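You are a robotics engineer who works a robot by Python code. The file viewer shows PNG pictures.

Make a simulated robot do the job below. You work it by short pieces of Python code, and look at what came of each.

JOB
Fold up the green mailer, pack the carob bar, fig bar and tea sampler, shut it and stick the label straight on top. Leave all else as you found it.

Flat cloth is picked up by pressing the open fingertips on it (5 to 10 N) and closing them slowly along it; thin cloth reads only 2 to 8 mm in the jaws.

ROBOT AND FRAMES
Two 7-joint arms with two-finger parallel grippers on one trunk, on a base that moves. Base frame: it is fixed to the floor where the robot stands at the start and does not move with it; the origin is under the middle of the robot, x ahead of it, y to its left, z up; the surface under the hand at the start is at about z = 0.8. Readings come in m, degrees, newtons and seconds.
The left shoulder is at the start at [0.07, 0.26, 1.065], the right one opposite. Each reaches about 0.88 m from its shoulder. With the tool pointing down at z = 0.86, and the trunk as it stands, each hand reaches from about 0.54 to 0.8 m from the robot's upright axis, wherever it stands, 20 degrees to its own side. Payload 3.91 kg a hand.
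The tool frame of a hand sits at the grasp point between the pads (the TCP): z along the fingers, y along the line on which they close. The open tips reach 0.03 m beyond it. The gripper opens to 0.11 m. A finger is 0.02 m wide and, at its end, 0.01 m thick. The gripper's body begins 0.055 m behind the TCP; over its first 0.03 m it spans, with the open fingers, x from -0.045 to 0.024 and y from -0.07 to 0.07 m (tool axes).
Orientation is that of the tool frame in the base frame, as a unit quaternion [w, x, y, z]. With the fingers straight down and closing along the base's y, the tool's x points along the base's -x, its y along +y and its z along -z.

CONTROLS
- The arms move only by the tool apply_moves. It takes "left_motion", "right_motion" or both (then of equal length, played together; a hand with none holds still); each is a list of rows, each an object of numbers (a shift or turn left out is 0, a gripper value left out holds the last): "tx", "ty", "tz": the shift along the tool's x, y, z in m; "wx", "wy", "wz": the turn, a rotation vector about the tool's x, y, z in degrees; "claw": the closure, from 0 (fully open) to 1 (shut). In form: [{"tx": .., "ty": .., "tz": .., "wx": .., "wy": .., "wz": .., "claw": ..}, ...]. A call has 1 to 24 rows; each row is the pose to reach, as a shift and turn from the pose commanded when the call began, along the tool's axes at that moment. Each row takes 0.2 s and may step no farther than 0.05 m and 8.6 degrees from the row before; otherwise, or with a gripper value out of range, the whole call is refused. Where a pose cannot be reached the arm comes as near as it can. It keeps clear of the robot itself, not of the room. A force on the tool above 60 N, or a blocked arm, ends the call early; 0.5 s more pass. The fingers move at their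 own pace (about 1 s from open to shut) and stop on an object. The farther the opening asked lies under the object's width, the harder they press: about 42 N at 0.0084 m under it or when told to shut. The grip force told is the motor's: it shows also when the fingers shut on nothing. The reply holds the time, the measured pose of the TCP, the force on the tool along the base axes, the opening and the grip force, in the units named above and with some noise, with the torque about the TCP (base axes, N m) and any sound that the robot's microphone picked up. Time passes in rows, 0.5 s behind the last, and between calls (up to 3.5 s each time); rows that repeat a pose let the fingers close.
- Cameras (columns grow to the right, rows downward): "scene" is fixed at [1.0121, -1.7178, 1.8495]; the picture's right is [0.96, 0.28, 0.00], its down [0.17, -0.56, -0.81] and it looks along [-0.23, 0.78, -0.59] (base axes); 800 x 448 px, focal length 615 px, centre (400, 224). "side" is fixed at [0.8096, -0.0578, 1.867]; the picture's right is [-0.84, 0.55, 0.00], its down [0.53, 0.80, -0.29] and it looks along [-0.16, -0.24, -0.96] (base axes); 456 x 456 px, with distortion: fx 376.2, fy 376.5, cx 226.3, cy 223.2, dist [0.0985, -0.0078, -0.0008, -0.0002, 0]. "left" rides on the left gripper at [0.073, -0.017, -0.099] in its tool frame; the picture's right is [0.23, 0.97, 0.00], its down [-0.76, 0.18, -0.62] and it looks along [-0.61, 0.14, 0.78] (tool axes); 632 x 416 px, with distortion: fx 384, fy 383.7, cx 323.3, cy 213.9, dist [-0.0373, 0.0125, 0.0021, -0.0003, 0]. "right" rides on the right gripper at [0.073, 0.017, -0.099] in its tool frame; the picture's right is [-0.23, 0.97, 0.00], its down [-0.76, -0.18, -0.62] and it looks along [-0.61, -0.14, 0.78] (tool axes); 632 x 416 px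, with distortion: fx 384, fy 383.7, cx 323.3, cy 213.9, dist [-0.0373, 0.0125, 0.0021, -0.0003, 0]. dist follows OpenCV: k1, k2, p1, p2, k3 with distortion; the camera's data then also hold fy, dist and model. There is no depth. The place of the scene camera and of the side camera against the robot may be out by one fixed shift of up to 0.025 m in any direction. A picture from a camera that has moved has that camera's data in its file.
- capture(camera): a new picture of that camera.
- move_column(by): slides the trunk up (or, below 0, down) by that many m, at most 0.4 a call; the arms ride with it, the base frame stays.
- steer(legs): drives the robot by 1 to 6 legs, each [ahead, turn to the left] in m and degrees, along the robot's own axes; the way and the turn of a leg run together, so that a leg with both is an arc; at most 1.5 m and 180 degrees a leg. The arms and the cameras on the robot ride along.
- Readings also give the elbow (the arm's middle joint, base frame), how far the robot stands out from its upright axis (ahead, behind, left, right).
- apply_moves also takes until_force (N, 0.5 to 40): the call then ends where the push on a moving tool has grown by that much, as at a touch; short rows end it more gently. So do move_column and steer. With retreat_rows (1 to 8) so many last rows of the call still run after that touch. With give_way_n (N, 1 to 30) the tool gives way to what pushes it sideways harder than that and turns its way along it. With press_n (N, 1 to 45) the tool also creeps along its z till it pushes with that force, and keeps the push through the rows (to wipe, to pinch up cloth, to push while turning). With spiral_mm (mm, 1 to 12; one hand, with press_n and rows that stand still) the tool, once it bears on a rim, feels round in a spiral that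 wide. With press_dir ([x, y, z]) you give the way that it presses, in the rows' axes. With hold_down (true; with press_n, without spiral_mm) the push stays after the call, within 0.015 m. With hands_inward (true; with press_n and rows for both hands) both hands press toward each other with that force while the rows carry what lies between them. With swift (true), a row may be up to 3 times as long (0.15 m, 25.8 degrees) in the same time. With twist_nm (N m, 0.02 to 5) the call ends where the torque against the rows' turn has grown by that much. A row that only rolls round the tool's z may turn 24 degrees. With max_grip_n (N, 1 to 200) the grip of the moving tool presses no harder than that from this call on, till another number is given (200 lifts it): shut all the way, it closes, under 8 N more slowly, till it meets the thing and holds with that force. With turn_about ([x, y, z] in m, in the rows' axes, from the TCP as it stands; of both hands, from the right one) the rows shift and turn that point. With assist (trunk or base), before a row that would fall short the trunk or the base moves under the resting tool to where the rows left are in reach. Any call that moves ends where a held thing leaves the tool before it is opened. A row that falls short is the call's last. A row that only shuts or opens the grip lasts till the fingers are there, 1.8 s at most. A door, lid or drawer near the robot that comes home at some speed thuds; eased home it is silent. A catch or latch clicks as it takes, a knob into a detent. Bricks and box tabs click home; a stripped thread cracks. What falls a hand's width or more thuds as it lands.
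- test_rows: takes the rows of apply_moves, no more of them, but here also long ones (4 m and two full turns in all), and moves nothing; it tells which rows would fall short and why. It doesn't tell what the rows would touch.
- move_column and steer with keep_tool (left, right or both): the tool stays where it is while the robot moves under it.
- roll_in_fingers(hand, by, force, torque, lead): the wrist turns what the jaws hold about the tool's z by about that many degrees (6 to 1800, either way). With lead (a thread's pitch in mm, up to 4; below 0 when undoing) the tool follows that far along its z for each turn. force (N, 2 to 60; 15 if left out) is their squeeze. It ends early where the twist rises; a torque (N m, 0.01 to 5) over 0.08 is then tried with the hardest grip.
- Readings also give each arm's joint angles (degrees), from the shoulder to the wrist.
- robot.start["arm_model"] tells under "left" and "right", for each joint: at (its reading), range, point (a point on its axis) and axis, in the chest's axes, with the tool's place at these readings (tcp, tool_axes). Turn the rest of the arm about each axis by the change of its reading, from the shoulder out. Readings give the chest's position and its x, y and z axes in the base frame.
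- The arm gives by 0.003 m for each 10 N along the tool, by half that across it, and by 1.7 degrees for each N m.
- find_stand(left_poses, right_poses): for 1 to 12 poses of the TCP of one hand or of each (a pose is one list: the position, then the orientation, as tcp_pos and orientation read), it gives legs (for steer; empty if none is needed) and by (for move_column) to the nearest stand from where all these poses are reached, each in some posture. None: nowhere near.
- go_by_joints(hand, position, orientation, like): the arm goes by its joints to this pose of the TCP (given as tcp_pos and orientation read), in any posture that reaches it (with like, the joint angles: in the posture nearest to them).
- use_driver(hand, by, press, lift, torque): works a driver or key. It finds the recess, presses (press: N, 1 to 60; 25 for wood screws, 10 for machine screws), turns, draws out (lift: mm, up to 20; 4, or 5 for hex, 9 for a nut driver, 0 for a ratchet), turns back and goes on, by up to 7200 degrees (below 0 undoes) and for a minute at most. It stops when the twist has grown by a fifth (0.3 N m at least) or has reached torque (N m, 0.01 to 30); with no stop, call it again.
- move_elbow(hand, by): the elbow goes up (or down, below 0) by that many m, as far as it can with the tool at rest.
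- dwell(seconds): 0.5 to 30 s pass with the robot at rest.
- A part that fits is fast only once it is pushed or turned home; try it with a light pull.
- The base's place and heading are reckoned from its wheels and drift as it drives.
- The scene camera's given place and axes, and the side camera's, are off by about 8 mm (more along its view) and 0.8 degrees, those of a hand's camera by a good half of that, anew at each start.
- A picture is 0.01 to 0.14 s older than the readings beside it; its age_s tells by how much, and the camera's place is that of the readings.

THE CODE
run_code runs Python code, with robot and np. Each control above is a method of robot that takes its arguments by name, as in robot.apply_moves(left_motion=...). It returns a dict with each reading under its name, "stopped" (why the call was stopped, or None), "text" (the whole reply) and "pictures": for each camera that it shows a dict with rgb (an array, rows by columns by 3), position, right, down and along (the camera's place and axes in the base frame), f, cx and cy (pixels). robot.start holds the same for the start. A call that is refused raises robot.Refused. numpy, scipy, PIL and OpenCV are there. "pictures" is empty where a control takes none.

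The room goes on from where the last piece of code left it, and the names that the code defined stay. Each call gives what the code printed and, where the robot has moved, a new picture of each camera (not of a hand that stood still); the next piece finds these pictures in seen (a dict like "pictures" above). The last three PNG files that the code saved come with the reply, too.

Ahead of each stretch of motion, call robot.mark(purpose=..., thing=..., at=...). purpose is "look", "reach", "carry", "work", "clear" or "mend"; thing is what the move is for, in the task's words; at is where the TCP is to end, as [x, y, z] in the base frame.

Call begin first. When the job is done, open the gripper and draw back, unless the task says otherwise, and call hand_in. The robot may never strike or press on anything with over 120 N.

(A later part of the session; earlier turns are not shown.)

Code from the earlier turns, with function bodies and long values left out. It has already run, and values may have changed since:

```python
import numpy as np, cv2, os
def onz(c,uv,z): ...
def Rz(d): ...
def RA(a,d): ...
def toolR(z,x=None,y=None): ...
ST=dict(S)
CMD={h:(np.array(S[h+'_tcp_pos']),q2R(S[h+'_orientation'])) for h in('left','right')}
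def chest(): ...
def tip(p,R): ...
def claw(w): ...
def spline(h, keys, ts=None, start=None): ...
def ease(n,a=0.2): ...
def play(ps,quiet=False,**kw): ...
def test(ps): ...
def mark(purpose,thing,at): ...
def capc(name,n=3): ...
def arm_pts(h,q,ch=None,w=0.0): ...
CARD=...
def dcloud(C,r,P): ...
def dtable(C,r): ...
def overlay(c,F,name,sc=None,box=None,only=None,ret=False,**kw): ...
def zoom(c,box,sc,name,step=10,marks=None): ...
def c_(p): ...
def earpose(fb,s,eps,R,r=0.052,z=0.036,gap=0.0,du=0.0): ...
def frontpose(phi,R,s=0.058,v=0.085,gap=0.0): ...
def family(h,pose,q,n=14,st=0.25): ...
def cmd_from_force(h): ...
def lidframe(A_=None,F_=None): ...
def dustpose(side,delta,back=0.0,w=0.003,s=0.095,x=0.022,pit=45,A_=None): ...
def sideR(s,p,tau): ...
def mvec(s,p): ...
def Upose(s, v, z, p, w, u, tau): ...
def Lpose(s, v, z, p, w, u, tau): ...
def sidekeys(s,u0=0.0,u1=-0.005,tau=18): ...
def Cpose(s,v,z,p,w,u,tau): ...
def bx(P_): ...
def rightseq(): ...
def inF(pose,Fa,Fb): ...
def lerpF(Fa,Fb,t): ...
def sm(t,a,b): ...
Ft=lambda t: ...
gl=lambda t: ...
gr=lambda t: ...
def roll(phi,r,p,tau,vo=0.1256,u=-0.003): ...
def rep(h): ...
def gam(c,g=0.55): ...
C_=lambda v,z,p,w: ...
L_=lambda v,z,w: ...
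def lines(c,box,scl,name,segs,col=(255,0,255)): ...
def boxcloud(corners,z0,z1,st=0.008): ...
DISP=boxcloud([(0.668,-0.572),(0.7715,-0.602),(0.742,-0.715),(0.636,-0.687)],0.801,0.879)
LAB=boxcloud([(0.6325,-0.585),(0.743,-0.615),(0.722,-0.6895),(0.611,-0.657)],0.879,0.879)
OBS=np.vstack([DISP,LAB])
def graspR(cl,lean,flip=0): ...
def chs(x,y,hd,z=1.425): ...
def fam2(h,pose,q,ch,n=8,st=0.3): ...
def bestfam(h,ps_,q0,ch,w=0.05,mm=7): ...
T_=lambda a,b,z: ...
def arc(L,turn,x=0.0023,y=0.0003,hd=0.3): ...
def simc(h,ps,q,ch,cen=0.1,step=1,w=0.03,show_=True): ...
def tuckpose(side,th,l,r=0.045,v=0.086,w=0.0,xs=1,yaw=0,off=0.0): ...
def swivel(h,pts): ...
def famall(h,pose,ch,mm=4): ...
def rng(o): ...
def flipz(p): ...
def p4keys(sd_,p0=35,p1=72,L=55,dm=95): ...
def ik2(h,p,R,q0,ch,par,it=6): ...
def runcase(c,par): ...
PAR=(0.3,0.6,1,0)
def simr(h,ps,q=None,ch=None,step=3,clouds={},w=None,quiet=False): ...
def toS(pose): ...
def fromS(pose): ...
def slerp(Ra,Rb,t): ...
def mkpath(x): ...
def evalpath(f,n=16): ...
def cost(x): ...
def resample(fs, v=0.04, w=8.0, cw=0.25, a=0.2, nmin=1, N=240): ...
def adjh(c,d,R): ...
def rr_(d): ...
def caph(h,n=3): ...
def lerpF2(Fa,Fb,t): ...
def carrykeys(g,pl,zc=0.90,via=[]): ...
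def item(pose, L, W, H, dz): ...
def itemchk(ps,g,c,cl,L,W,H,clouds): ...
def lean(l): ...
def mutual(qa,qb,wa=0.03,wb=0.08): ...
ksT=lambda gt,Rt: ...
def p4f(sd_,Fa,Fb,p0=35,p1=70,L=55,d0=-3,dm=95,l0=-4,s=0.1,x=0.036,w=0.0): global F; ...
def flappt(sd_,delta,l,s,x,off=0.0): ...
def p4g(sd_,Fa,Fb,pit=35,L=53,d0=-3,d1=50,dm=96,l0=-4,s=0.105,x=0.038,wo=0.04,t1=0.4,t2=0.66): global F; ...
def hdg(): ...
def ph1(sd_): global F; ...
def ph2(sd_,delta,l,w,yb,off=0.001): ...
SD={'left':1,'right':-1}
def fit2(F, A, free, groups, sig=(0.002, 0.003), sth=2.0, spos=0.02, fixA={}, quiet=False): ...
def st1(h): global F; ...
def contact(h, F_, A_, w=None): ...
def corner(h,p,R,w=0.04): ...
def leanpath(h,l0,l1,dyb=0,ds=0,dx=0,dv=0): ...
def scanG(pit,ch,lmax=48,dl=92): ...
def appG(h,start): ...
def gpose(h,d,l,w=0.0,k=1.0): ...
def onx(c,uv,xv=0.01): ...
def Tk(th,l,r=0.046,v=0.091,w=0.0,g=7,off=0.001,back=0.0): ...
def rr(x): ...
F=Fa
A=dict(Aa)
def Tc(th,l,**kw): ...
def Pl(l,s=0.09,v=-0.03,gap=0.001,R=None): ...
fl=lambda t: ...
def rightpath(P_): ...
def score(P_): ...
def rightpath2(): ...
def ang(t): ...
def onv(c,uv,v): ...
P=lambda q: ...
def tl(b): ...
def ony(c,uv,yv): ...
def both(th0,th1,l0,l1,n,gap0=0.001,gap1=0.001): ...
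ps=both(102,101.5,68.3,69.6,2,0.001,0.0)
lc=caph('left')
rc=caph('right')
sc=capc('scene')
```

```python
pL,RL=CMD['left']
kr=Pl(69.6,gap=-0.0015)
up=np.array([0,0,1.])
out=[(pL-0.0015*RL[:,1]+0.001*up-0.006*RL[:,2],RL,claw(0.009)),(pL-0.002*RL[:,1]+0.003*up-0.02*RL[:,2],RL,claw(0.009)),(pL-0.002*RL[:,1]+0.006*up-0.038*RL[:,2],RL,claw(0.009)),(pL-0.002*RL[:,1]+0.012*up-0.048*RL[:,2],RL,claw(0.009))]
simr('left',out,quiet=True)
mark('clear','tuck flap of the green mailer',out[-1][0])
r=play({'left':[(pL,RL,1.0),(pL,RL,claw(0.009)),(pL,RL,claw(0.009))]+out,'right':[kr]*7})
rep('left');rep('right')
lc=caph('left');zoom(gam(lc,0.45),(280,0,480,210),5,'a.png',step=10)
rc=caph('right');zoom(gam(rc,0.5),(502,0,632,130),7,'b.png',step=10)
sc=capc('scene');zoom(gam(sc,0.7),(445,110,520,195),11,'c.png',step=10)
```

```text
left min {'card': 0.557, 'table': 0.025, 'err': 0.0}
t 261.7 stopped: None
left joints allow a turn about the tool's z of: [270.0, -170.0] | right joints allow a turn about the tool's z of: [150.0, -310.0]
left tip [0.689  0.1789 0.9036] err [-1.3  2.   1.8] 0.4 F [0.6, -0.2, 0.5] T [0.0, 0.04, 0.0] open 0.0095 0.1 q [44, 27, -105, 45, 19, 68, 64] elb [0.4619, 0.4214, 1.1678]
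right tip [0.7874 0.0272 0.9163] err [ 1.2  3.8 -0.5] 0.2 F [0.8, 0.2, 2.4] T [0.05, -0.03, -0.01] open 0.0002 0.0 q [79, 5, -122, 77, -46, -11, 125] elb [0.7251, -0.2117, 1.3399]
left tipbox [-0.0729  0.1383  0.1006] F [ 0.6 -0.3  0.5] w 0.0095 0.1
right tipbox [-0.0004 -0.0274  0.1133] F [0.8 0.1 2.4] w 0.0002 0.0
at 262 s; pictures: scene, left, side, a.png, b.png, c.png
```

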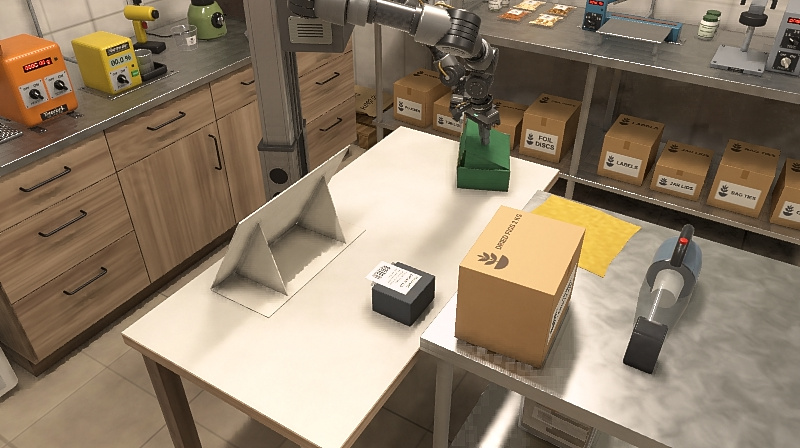

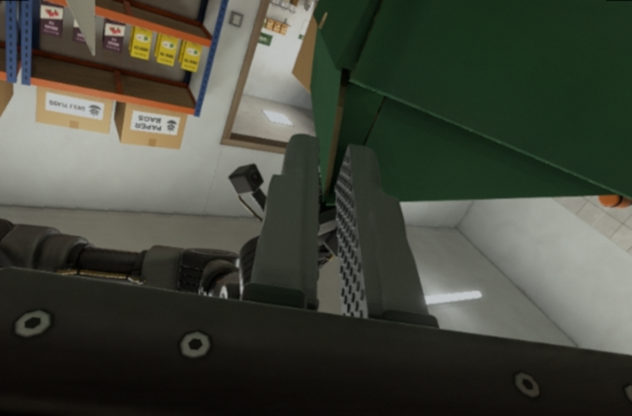

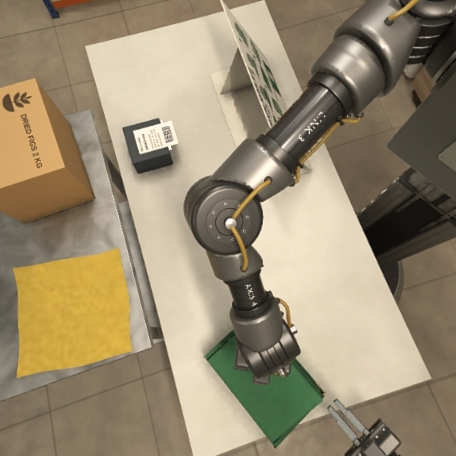

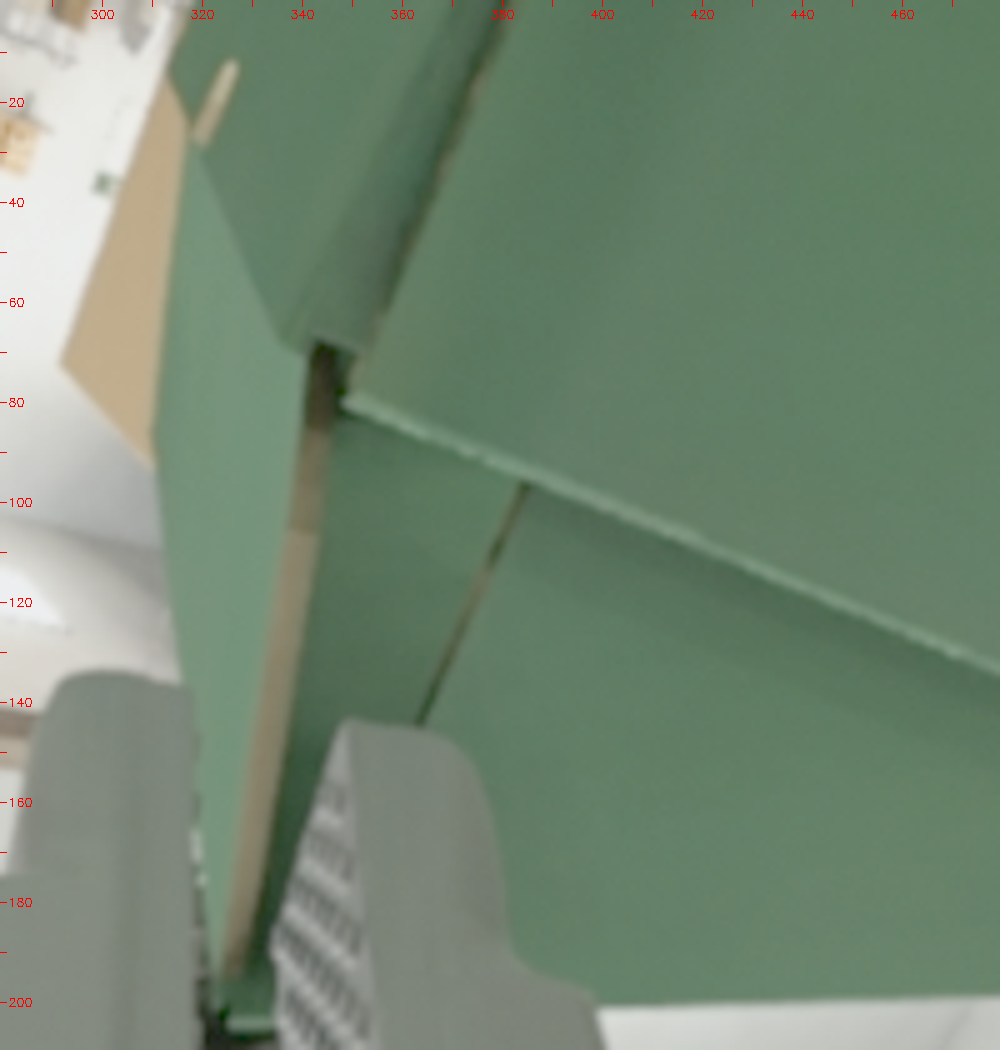

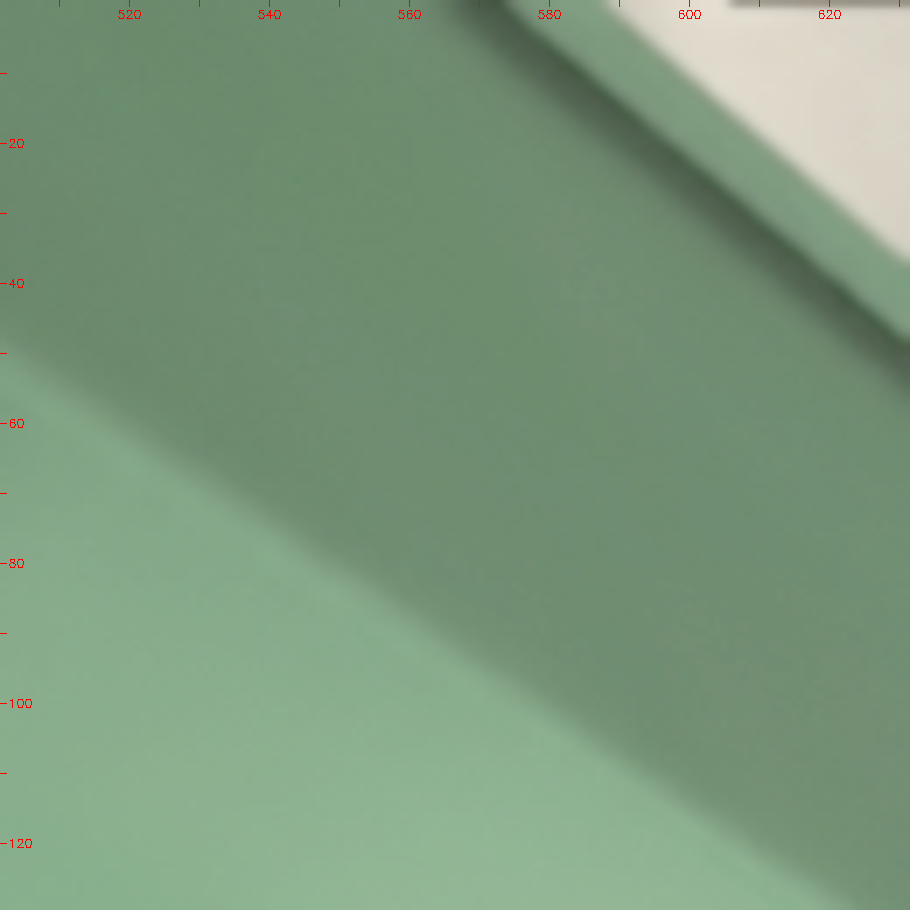

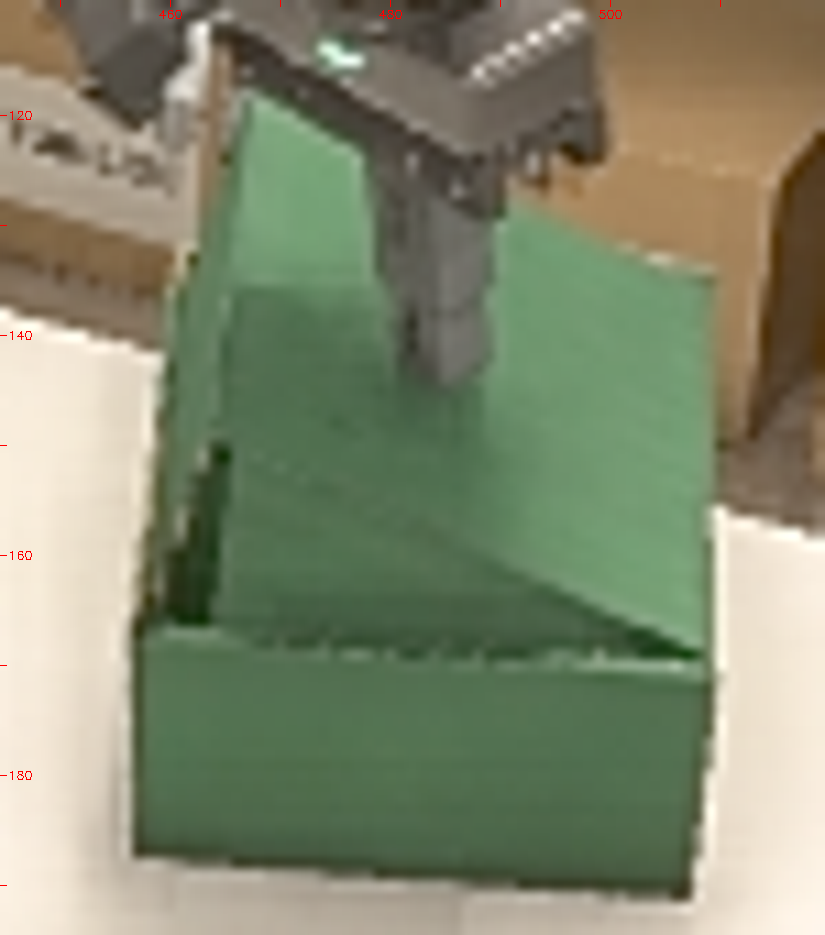

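```python
ps={'right':[Pl(69.6+(92.5-69.6)*t,gap=-0.0015+0.0015*t) for t in ease(7,0.25)]}
simr('right',ps['right'],quiet=True)
mark('work','lid of the green mailer',ps['right'][-1][0])
r=play(ps,until_force=16);rep('right');print([l for l in r['text'].split('\n') if 'sound' in l.lower() or 'heard' in l.lower() or 'click' in l.lower()])
A.update(tuck=90,lid=90+90-A['back'])
lc=caph('left');zoom(gam(lc,0.45),(280,0,632,260),3,'a.png',step=10)
sd=capc('side');overlay(gam(sd),F,'b.png',**A)
sc=capc('scene');zoom(gam(sc,0.7),(445,110,520,195),11,'c.png',step=10)
```

```text
right min {'card': 0.262, 'table': 0.078, 'err': 0.0}
t 263.9 stopped: None
right joints allow a turn about the tool's z of: [170.0, -310.0]
left tip [0.689  0.1789 0.9037] err [-1.3  2.1  1.8] 0.2 F [-0.2, -0.4, -0.3] T [-0.02, 0.01, -0.02] open 0.0095 0.1 q [44, 27, -105, 45, 19, 68, 64] elb [0.4603, 0.4213, 1.1681]
right tip [0.7781 0.0258 0.8765] err [-0.3  3.7 -2.8] 0.1 F [-0.9, -1.2, 2.3] T [-0.01, -0.02, -0.03] open 0.0002 0.1 q [75, 4, -123, 73, -43, -12, 122] elb [0.7147, -0.2053, 1.309]
right tipbox [-0.0099 -0.0273  0.0735] F [-1.1 -1.   2.3] w 0.0002 0.1
[]
at 264 s; pictures: scene, right, side, a.png, b.png, c.png
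```

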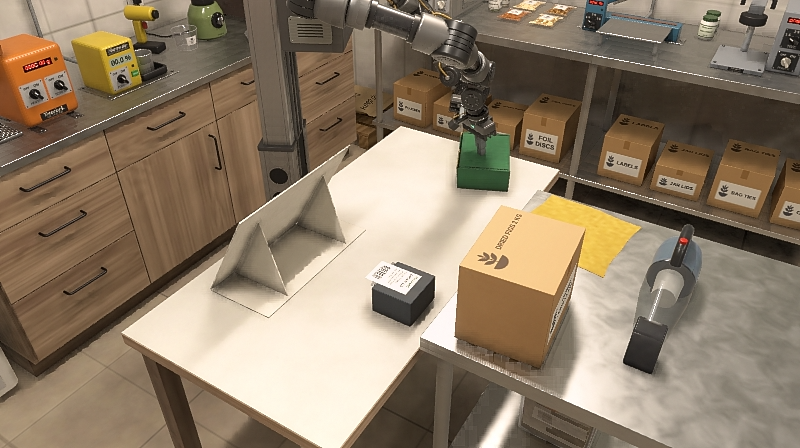

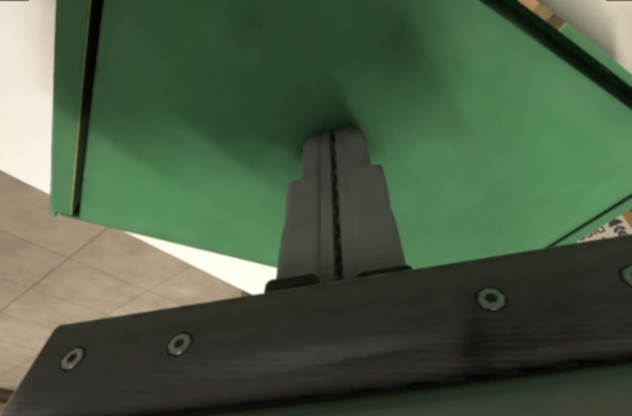

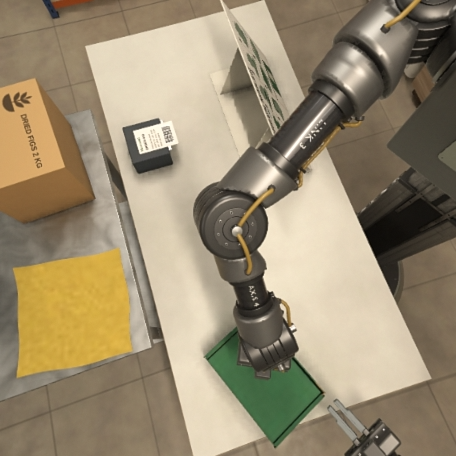

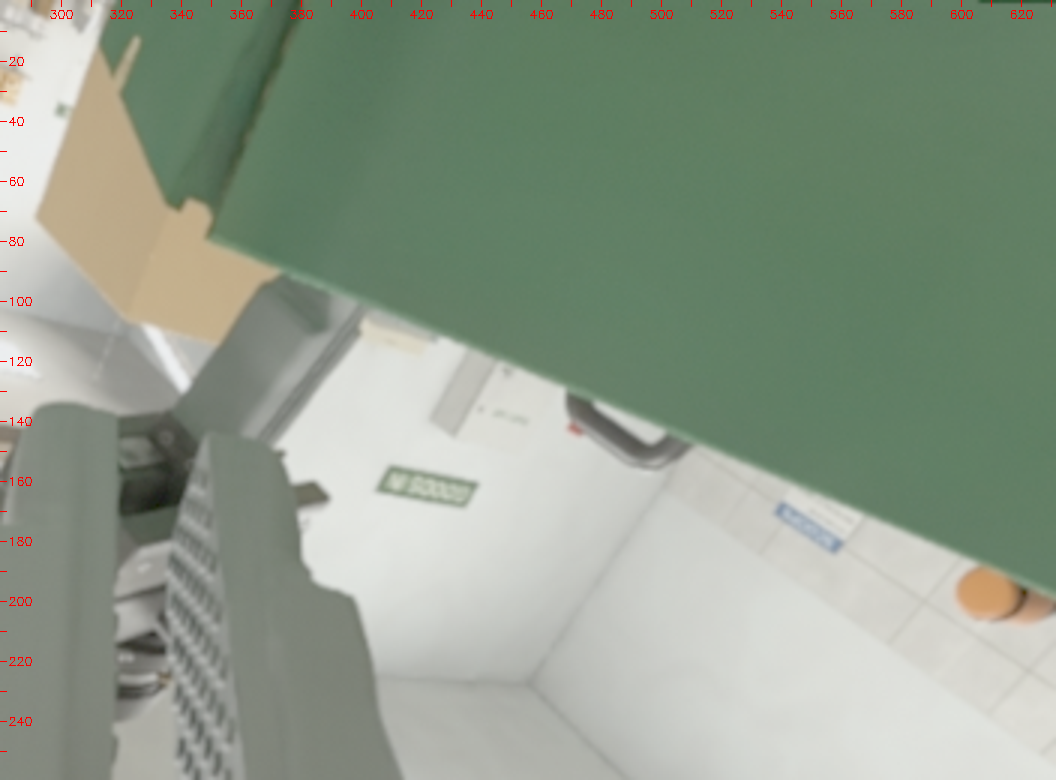

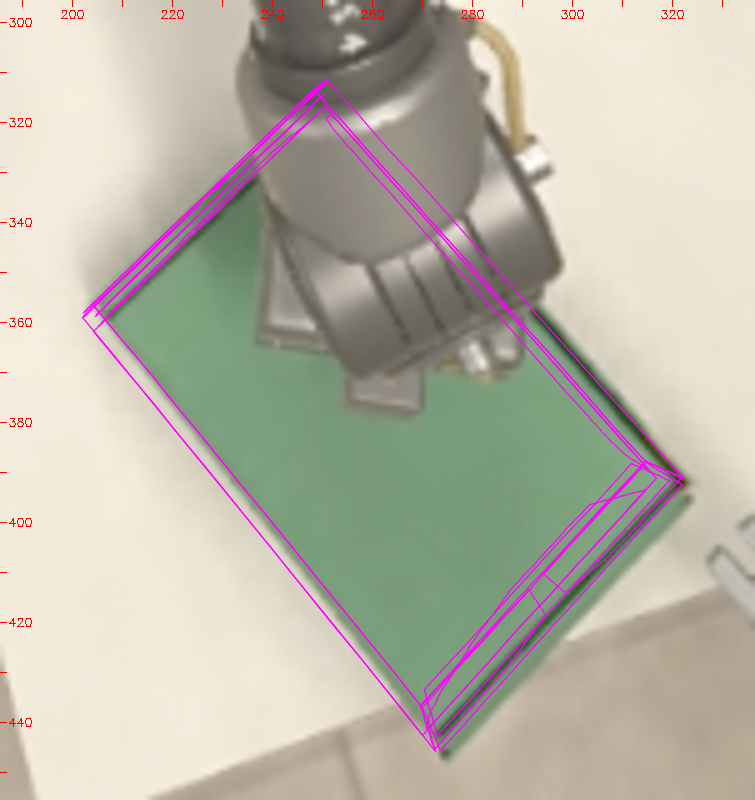

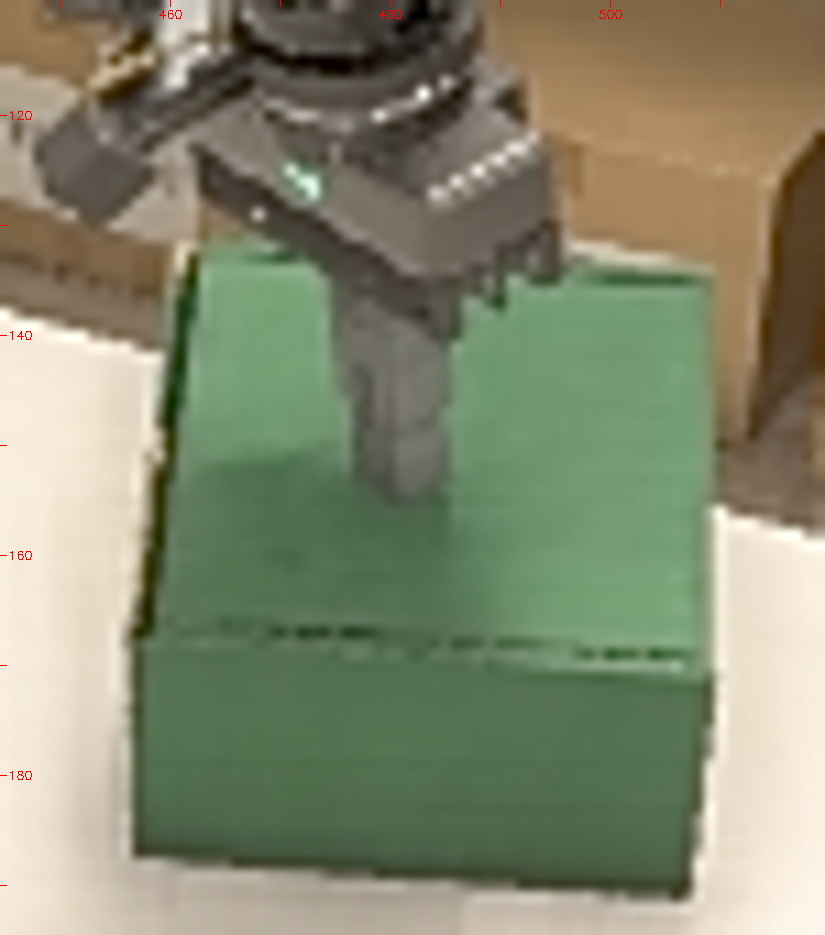

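```python
print(r['text'])
p0,R0=CMD['right']
ps={'right':[(p0-np.array([0,0,d]),R0,1.0) for d in (0.003,0.006,0.009)]}
mark('work','lid of the green mailer',ps['right'][-1][0])
r=play(ps,until_force=7);rep('right');print(r['text'])
rc=caph('right');zoom(gam(rc,0.6),(0,0,632,300),2,'a.png',step=20)
sc=capc('scene');zoom(gam(sc,0.7),(445,110,520,195),11,'c.png',step=10)
```

```text
clock: 263.9
left_tcp_pos: [0.6847, 0.2084, 0.9074]
left_orientation: [0.465, 0.444, 0.604, -0.471]
left_contact_force: [-0.2, -0.4, -0.3]
left_torque: [-0.02, 0.01, -0.02]
left_opening: 0.0095
left_finger_force: 0.1
left_joint angles: [43.9, 26.8, -105.4, 44.8, 18.7, 67.8, 63.9]
left_elbow: [0.4603, 0.4213, 1.1681]
right_tcp_pos: [0.774, 0.021, 0.9058]
right_orientation: [0.095, -0.416, 0.903, 0.044]
right_contact_force: [-0.9, -1.2, 2.3]
right_torque: [-0.01, -0.02, -0.03]
right_opening: 0.0002
right_finger_force: 0.1
right_joint angles: [74.7, 4.2, -122.8, 73.0, -43.3, -11.9, 122.0]
right_elbow: [0.7147, -0.2053, 1.309]
right joints allow a turn about the tool's z of: [170.0, -310.0]
trunk travel left (down, up): [-0.935, 0.005]
robot x, y, heading: [0.2393, -0.0346, 11.6]
stands out: [0.58, 0.284, 0.475, 0.341]
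chest position: [0.2386, -0.0362, 1.4259]
chest axes: [[0.9801, 0.1987, 0.0], [-0.1987, 0.9801, 0.0], [0.0, 0.0, 1.0]]
t 265.2 stopped: stopped in row 3 (right hand): the force on the tool changed by as much as was asked; the commanded pose now lies on the row's line, as far along as the tool got
right joints allow a turn about the tool's z of: [170.0, -310.0] | stopped in row 3 (right hand): the force on the tool changed by as much as was asked; the commanded pose now lies on the row's line, as far along as the tool got
left tip [0.6891 0.179  0.9036] err [-1.3  2.1  1.7] 0.4 F [0.2, 0.3, -0.2] T [0.0, 0.02, 0.01] open 0.0095 0.2 q [44, 27, -105, 45, 19, 68, 64] elb [0.4579, 0.4202, 1.1662]
right tip [0.7789 0.0253 0.8757] err [0. 0. 0.] 0.0 F [0.3, -0.1, 0.1] T [0.02, 0.0, -0.01] open 0.0003 0.0 q [74, 4, -122, 72, -43, -12, 122] elb [0.714, -0.2052, 1.308]
right tipbox [-0.0091 -0.0278  0.0727] F [ 0.3 -0.1  0.1] w 0.0003 0.0
clock: 265.2
left_tcp_pos: [0.6847, 0.2084, 0.9073]
left_orientation: [0.466, 0.443, 0.605, -0.47]
left_contact_force: [0.2, 0.3, -0.2]
left_torque: [0.0, 0.02, 0.01]
left_opening: 0.0095
left_finger_force: 0.2
left_joint angles: [43.9, 26.8, -105.4, 44.9, 18.7, 67.8, 63.9]
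left_elbow: [0.4579, 0.4202, 1.1662]
right_tcp_pos: [0.7749, 0.0206, 0.9051]
right_orientation: [0.094, -0.416, 0.904, 0.044]
right_contact_force: [0.3, -0.1, 0.1]
right_torque: [0.02, 0.0, -0.01]
right_opening: 0.0003
right_finger_force: 0.0
right_joint angles: [74.3, 4.1, -122.5, 72.3, -43.4, -11.7, 121.5]
right_elbow: [0.714, -0.2052, 1.308]
right joints allow a turn about the tool's z of: [170.0, -310.0]
trunk travel left (down, up): [-0.935, 0.005]
robot x, y, heading: [0.2393, -0.0346, 11.6]
stands out: [0.581, 0.284, 0.475, 0.341]
chest position: [0.2386, -0.0361, 1.4257]
chest axes: [[0.9801, 0.1987, 0.0], [-0.1987, 0.9801, -0.0001], [0.0, 0.0001, 1.0]]
stopped in row 3 (right hand): the force on the tool changed by as much as was asked; the commanded pose now lies on the row's line, as far along as the tool got
at 265 s; pictures: scene, side, a.png, c.png
```

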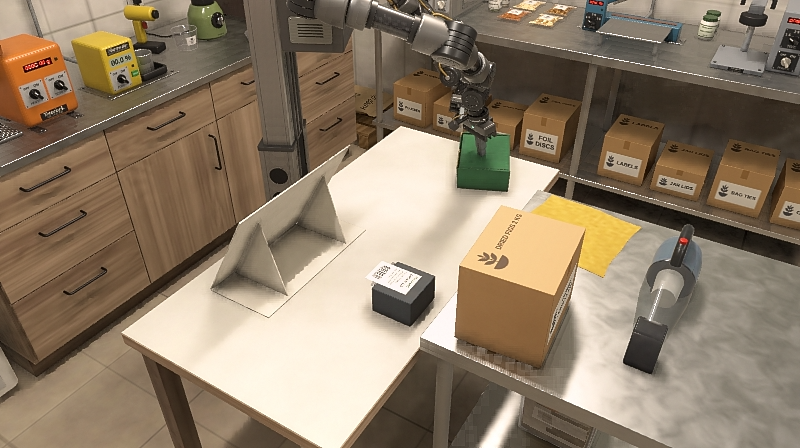

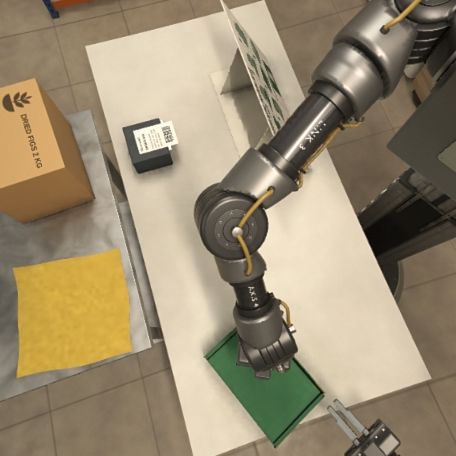

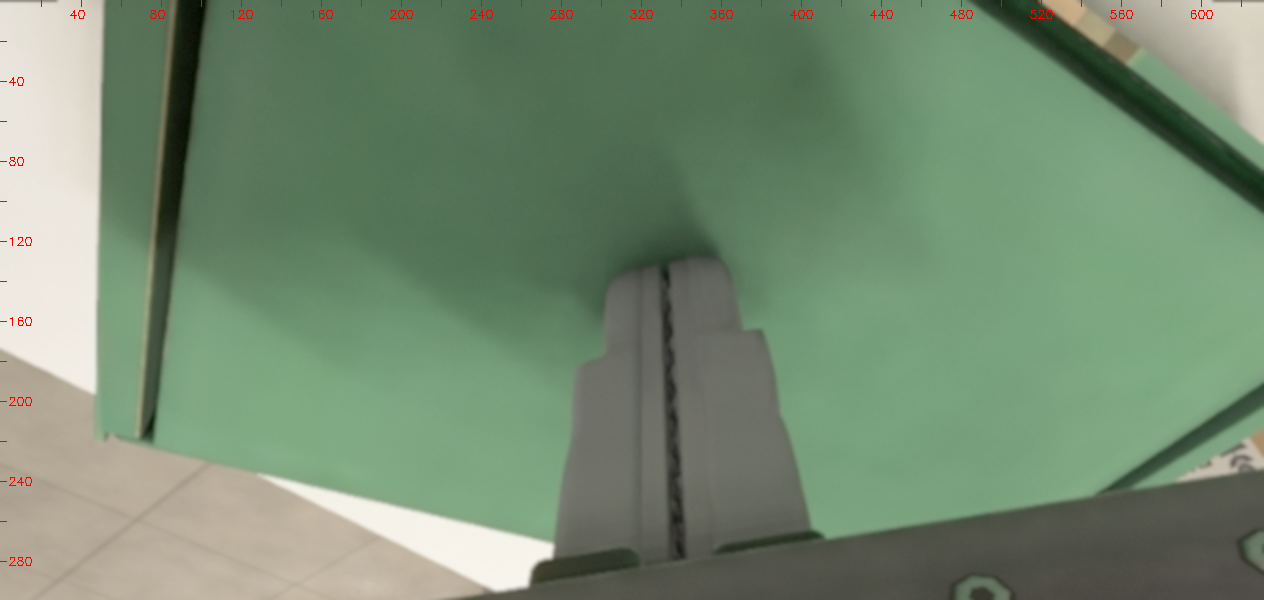

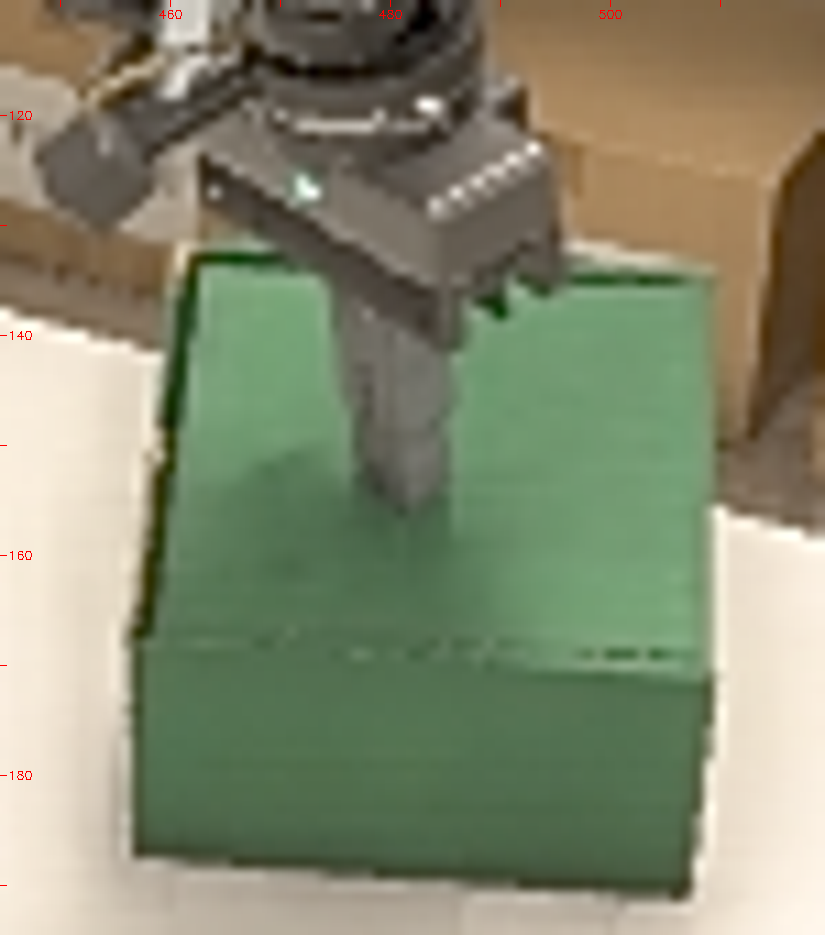

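```python
print(CARD.shape,DISP.shape,LAB.shape,OBS.shape)
print(CARD.min(0),CARD.max(0),DISP.min(0),DISP.max(0),LAB.min(0),LAB.max(0),OBS.min(0),OBS.max(0))
sd=capc('side');sc=capc('scene')
zoom(sd,(110,100,200,190),10,'a.png',step=10)
zoom(sc,(355,245,450,335),10,'b.png',step=10)
zoom(sd,(100,0,340,210),4,'c.png',step=10,marks=None)
```

```text
(528, 3) (816, 3) (250, 3) (1066, 3)
[ 0.2175 -0.7713  0.803 ] [ 0.4812 -0.3262  1.0678] [ 0.636 -0.715  0.807] [ 0.7715 -0.572   0.879 ] [ 0.611  -0.6895  0.879 ] [ 0.743 -0.585  0.879] [ 0.611 -0.715  0.807] [ 0.7715 -0.572   0.879 ]
at 265 s; pictures: a.png, b.png, c.png
```

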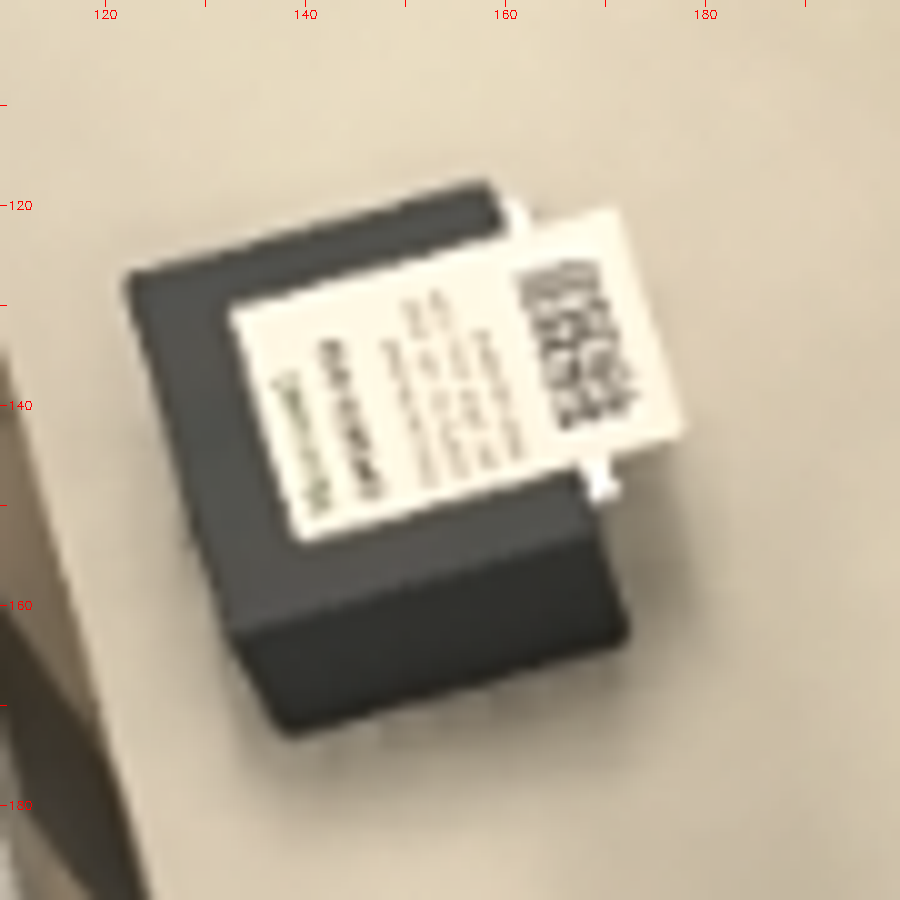

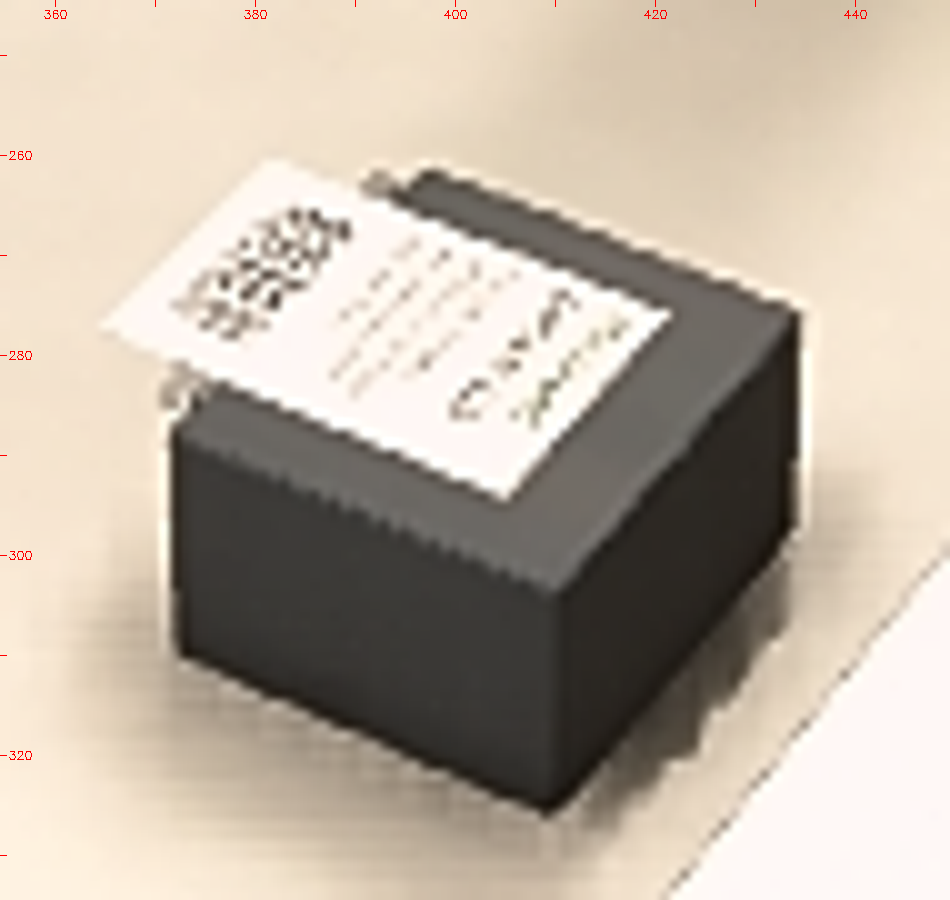

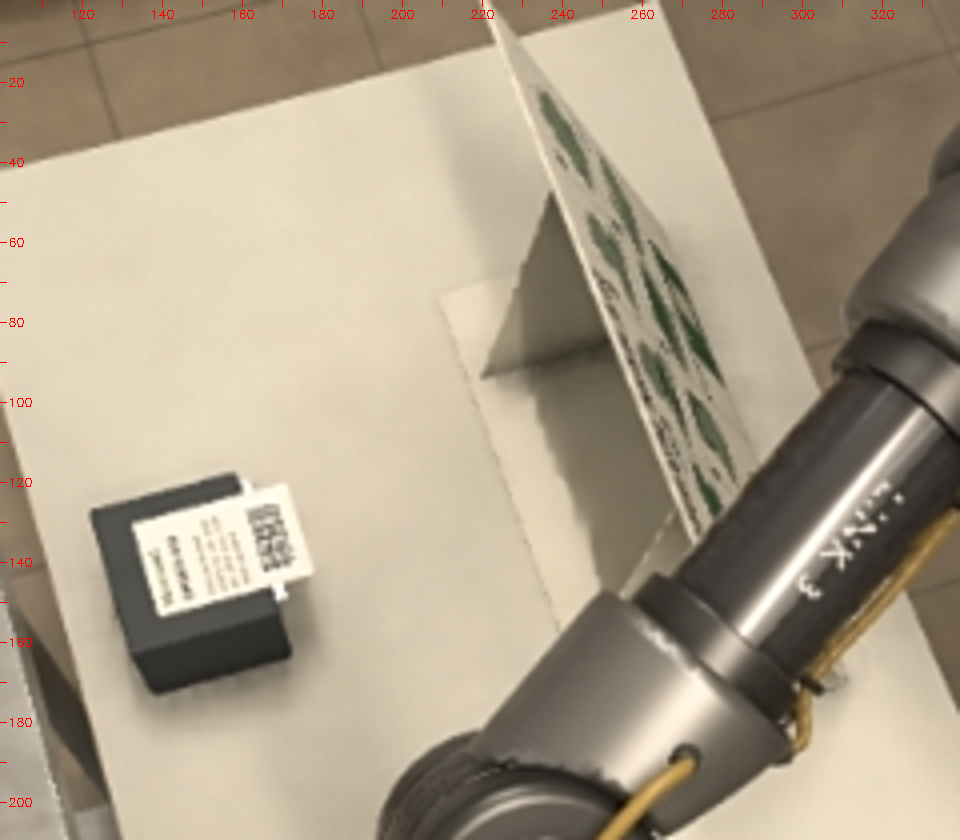

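```python
LY=-15.5;E1=Rz(LY)[:,0];E2=Rz(LY)[:,1];NL=np.array([0.6315,-0.5845,0.8795])
def Lp(psi,beta=6,a=0.011,b=0.02,w=0.0,xs=1,back=0.0,dz=0.0,NL_=None,E=None):
    e1,e2=(E1,E2) if E is None else E;n_=NL if NL_ is None else NL_
    y=np.radians(psi);z=np.cos(y)*e1-np.sin(y)*e2;x=xs*(np.sin(y)*e1+np.cos(y)*e2)
    R=RA(e2,beta)@toolR(z,x=x)
    return tip(n_+a*e1-b*e2+np.array([0,0,dz])-back*R[:,2],R)+(claw(w),)
print(Lp(50)[1].round(2))
bxy=chest()[0][:2];c0=chest();qL=np.array(ST['left_joint angles'])
def inch(k,ca,cb):
    # a pose that rides with the chest from ca to cb
    Rr=cb[1]@ca[1].T;return (cb[0]+Rr@(k[0]-ca[0]),Rr@k[1])+tuple(k[2:])
for xs in(1,-1):
 for psi in(45,55):
  for hd in(-20,-30,-40):
    row=[]
    for zc in(1.18,1.26,1.34):
        ch_=chs(bxy[0],bxy[1],hd,zc);g=Lp(psi,xs=xs,w=0.03);s0=inch(CMD['left']+(0.9,),c0,ch_)
        f=spline('left',[g],start=s0);q=qL.copy();em=0
        for t in np.linspace(0,1,25):
            k=f(t);q,e,pts=ik2('left',k[0],k[1],q,ch_,PAR,it=2);em=max(em,e)
        C,r_=arm_pts('left',q,ch_,w=0.03)
        print(xs,psi,hd,zc,'err %.3f/%.3f'%(em,e),q.round(0),'card %.3f table %.3f'%(dcloud(C,r_,CARD),dtable(C,r_)),'elb',pts[3].round(2))
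```

```text
[[ 0.91  0.1   0.41]
 [ 0.42 -0.03 -0.91]
 [-0.08  0.99 -0.07]]
1 45 -20 1.18 err 0.168/0.168 [  50.  -23. -104.   35.   31.  -27.  -22.] card 0.128 table -0.024 elb [ 0.57 -0.07  0.96]
1 45 -20 1.26 err 0.231/0.208 [  40.  -23. -103.   22.   36.  -13.  -27.] card 0.162 table -0.024 elb [ 0.53 -0.05  1.  ]
1 45 -20 1.34 err 0.284/0.280 [  26.  -23.  -20.   21.    1.   22. -108.] card 0.218 table -0.024 elb [ 0.51 -0.02  1.04]
1 45 -30 1.18 err 0.000/0.000 [  54.  -23. -105.   47.   36.  -36.  -22.] card 0.018 table 0.012 elb [ 0.58 -0.13  0.98]
1 45 -30 1.26 err 0.152/0.152 [  43.  -23. -105.   15.   37.  -17.  -17.] card 0.123 table -0.024 elb [ 0.54 -0.11  1.01]
1 45 -30 1.34 err 0.223/0.223 [  35.  -23.  -17.    8.    8.   32. -100.] card 0.176 table -0.024 elb [ 0.55 -0.09  1.08]
1 45 -40 1.18 err 0.000/0.000 [  56.  -10. -106.   61.   45.  -46.  -27.] card 0.017 table 0.012 elb [ 0.63 -0.15  0.97]
1 45 -40 1.26 err 0.000/0.000 [  47.  -16. -104.   40.   45.  -31.  -23.] card 0.018 table 0.012 elb [ 0.57 -0.15  1.01]
1 45 -40 1.34 err 0.093/0.093 [  42.  -23. -147.    2.   24.  -36.   34.] card 0.090 table -0.001 elb [ 0.51 -0.14  1.07]
1 55 -20 1.18 err 0.112/0.112 [  52.  -23. -101.   37.   25.  -14.  -22.] card 0.129 table -0.024 elb [ 0.58 -0.07  0.97]
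1 55 -20 1.26 err 0.267/0.267 [  39.  -23. -110.    2.   31.   11.   -8.] card 0.233 table -0.045 elb [ 0.52 -0.05  0.99]
1 55 -20 1.34 err 0.222/0.192 [ 30. -23. -39.  22.   1.  18. -88.] card 0.180 table -0.024 elb [ 0.52 -0.04  1.06]
1 55 -30 1.18 err 0.000/0.000 [  55.  -17. -101.   52.   31.  -25.  -22.] card 0.055 table 0.011 elb [ 0.61 -0.11  0.97]
1 55 -30 1.26 err 0.062/0.062 [  45.  -23. -100.   23.   33.   -6.  -20.] card 0.097 table -0.011 elb [ 0.54 -0.11  1.02]
1 55 -30 1.34 err 0.183/0.183 [ 40. -23. -30.   2.   4.  33. -85.] card 0.182 table -0.024 elb [ 0.56 -0.11  1.09]
1 55 -40 1.18 err 0.000/0.000 [  56.   -4. -101.   66.   38.  -35.  -26.] card 0.054 table 0.011 elb [ 0.66 -0.13  0.97]
1 55 -40 1.26 err 0.000/0.000 [  48.  -10. -101.   46.   40.  -21.  -23.] card 0.055 table 0.011 elb [ 0.6  -0.13  1.01]
1 55 -40 1.34 err 0.061/0.061 [ 37. -23. -43.  10.  20.  28. -65.] card 0.093 table -0.005 elb [ 0.52 -0.15  1.08]
-1 45 -20 1.18 err 0.182/0.182 [ 36. -23. -70.  39.  27. -10. 117.] card 0.100 table -0.034 elb [ 0.53 -0.05  0.91]
-1 45 -20 1.26 err 0.228/0.192 [ 29. -23. -61.  33.  25.   2. 110.] card 0.099 table -0.024 elb [ 0.5  -0.04  0.97]
-1 45 -20 1.34 err 0.323/0.323 [ 35. -23. -17.   2.   2.  33.  72.] card 0.199 table -0.024 elb [ 0.55 -0.04  1.08]
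-1 45 -30 1.18 err 0.056/0.056 [ 34. -23. -62.  50.  31. -13. 112.] card 0.044 table -0.014 elb [ 0.52 -0.1   0.91]
-1 45 -30 1.26 err 0.141/0.141 [ 32. -23. -54.  29.  28.   6. 111.] card 0.086 table -0.024 elb [ 0.51 -0.09  0.98]
-1 45 -30 1.34 err 0.229/0.229 [ 38. -23.  -7.   2.   2.  36.  70.] card 0.145 table -0.024 elb [ 0.56 -0.1   1.09]
-1 45 -40 1.18 err 0.000/0.000 [ 32. -17. -57.  63.  35. -19. 106.] card 0.011 table 0.013 elb [ 0.52 -0.12  0.89]
-1 45 -40 1.26 err 0.000/0.000 [ 29. -22. -51.  45.  31.  -1. 108.] card 0.012 table 0.013 elb [ 0.49 -0.12  0.97]
-1 45 -40 1.34 err 0.127/0.127 [ 34. -23. -15.  14.  13.  31.  86.] card 0.094 table -0.024 elb [ 0.53 -0.14  1.07]
-1 55 -20 1.18 err 0.124/0.124 [ 39. -23. -67.  41.  15.  -4. 121.] card 0.087 table -0.024 elb [ 0.54 -0.05  0.93]
-1 55 -20 1.26 err 0.192/0.151 [ 35. -23. -64.  30.  15.   8. 117.] card 0.098 table -0.024 elb [ 0.52 -0.05  0.99]
-1 55 -20 1.34 err 0.273/0.273 [ 37. -23. -38.   2.   1.  31.  92.] card 0.187 table -0.024 elb [ 0.55 -0.05  1.08]
-1 55 -30 1.18 err 0.000/0.000 [ 36. -21. -62.  54.  18. -11. 117.] card 0.048 table 0.011 elb [ 0.54 -0.09  0.91]
-1 55 -30 1.26 err 0.063/0.063 [ 35. -23. -56.  32.  17.   8. 114.] card 0.065 table -0.016 elb [ 0.52 -0.1   0.99]
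-1 55 -30 1.34 err 0.168/0.168 [ 39. -23. -28.   5.   1.  32.  89.] card 0.122 table -0.024 elb [ 0.55 -0.1   1.09]
-1 55 -40 1.18 err 0.000/0.000 [ 33. -11. -57.  68.  22. -18. 114.] card 0.048 table 0.011 elb [ 0.56 -0.09  0.88]
-1 55 -40 1.26 err 0.000/0.000 [ 30. -15. -53.  52.  20.  -1. 113.] card 0.048 table 0.011 elb [ 0.53 -0.1   0.96]
-1 55 -40 1.34 err 0.059/0.059 [ 37. -23. -29.  12.   9.  30.  98.] card 0.070 table -0.007 elb [ 0.53 -0.15  1.08]
at 265 s; pictures: none, as the robot has not moved
```

```python
for uv in((0,162),(130,115),(255,70)): print('counter top edge',onz(sc,np.array(uv,float),0.9))
for uv in((20,400),(150,285),(255,200)): print('counter foot',onz(sc,np.array(uv,float),0.0))
for uv in((456,341),(541,366),(574,302)): print('carton foot (scene)',onz(sc,np.array(uv,float),0.80))
for uv in((95,200),(65,105),(20,222)): print('carton foot (side)',onz(sd,np.array(uv,float),0.80))
zoom(sd,(0,60,130,240),5,'a.png',step=10)
zoom(sc,(440,190,610,380),5,'b.png',step=10)
```

```text
counter top edge [[-0.6342 -0.4804  0.9   ]]
counter top edge [[-0.4569 -0.0823  0.9   ]]
counter top edge [[-0.2298  0.4231  0.9   ]]
counter foot [[-0.7436 -0.7035  0.    ]]
counter foot [[-0.6665 -0.0131  0.    ]]
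counter foot [[-0.5352  0.7575  0.    ]]
carton foot (scene) [[ 0.8553 -0.7273  0.8   ]]
carton foot (scene) [[ 1.0515 -0.7485  0.8   ]]
carton foot (scene) [[ 1.1097 -0.5157  0.8   ]]
carton foot (side) [[ 0.9203 -0.5975  0.8   ]]
carton foot (side) [[ 0.8482 -0.926   0.8   ]]
carton foot (side) [[ 1.1265 -0.6509  0.8   ]]
at 265 s; pictures: a.png, b.png
```

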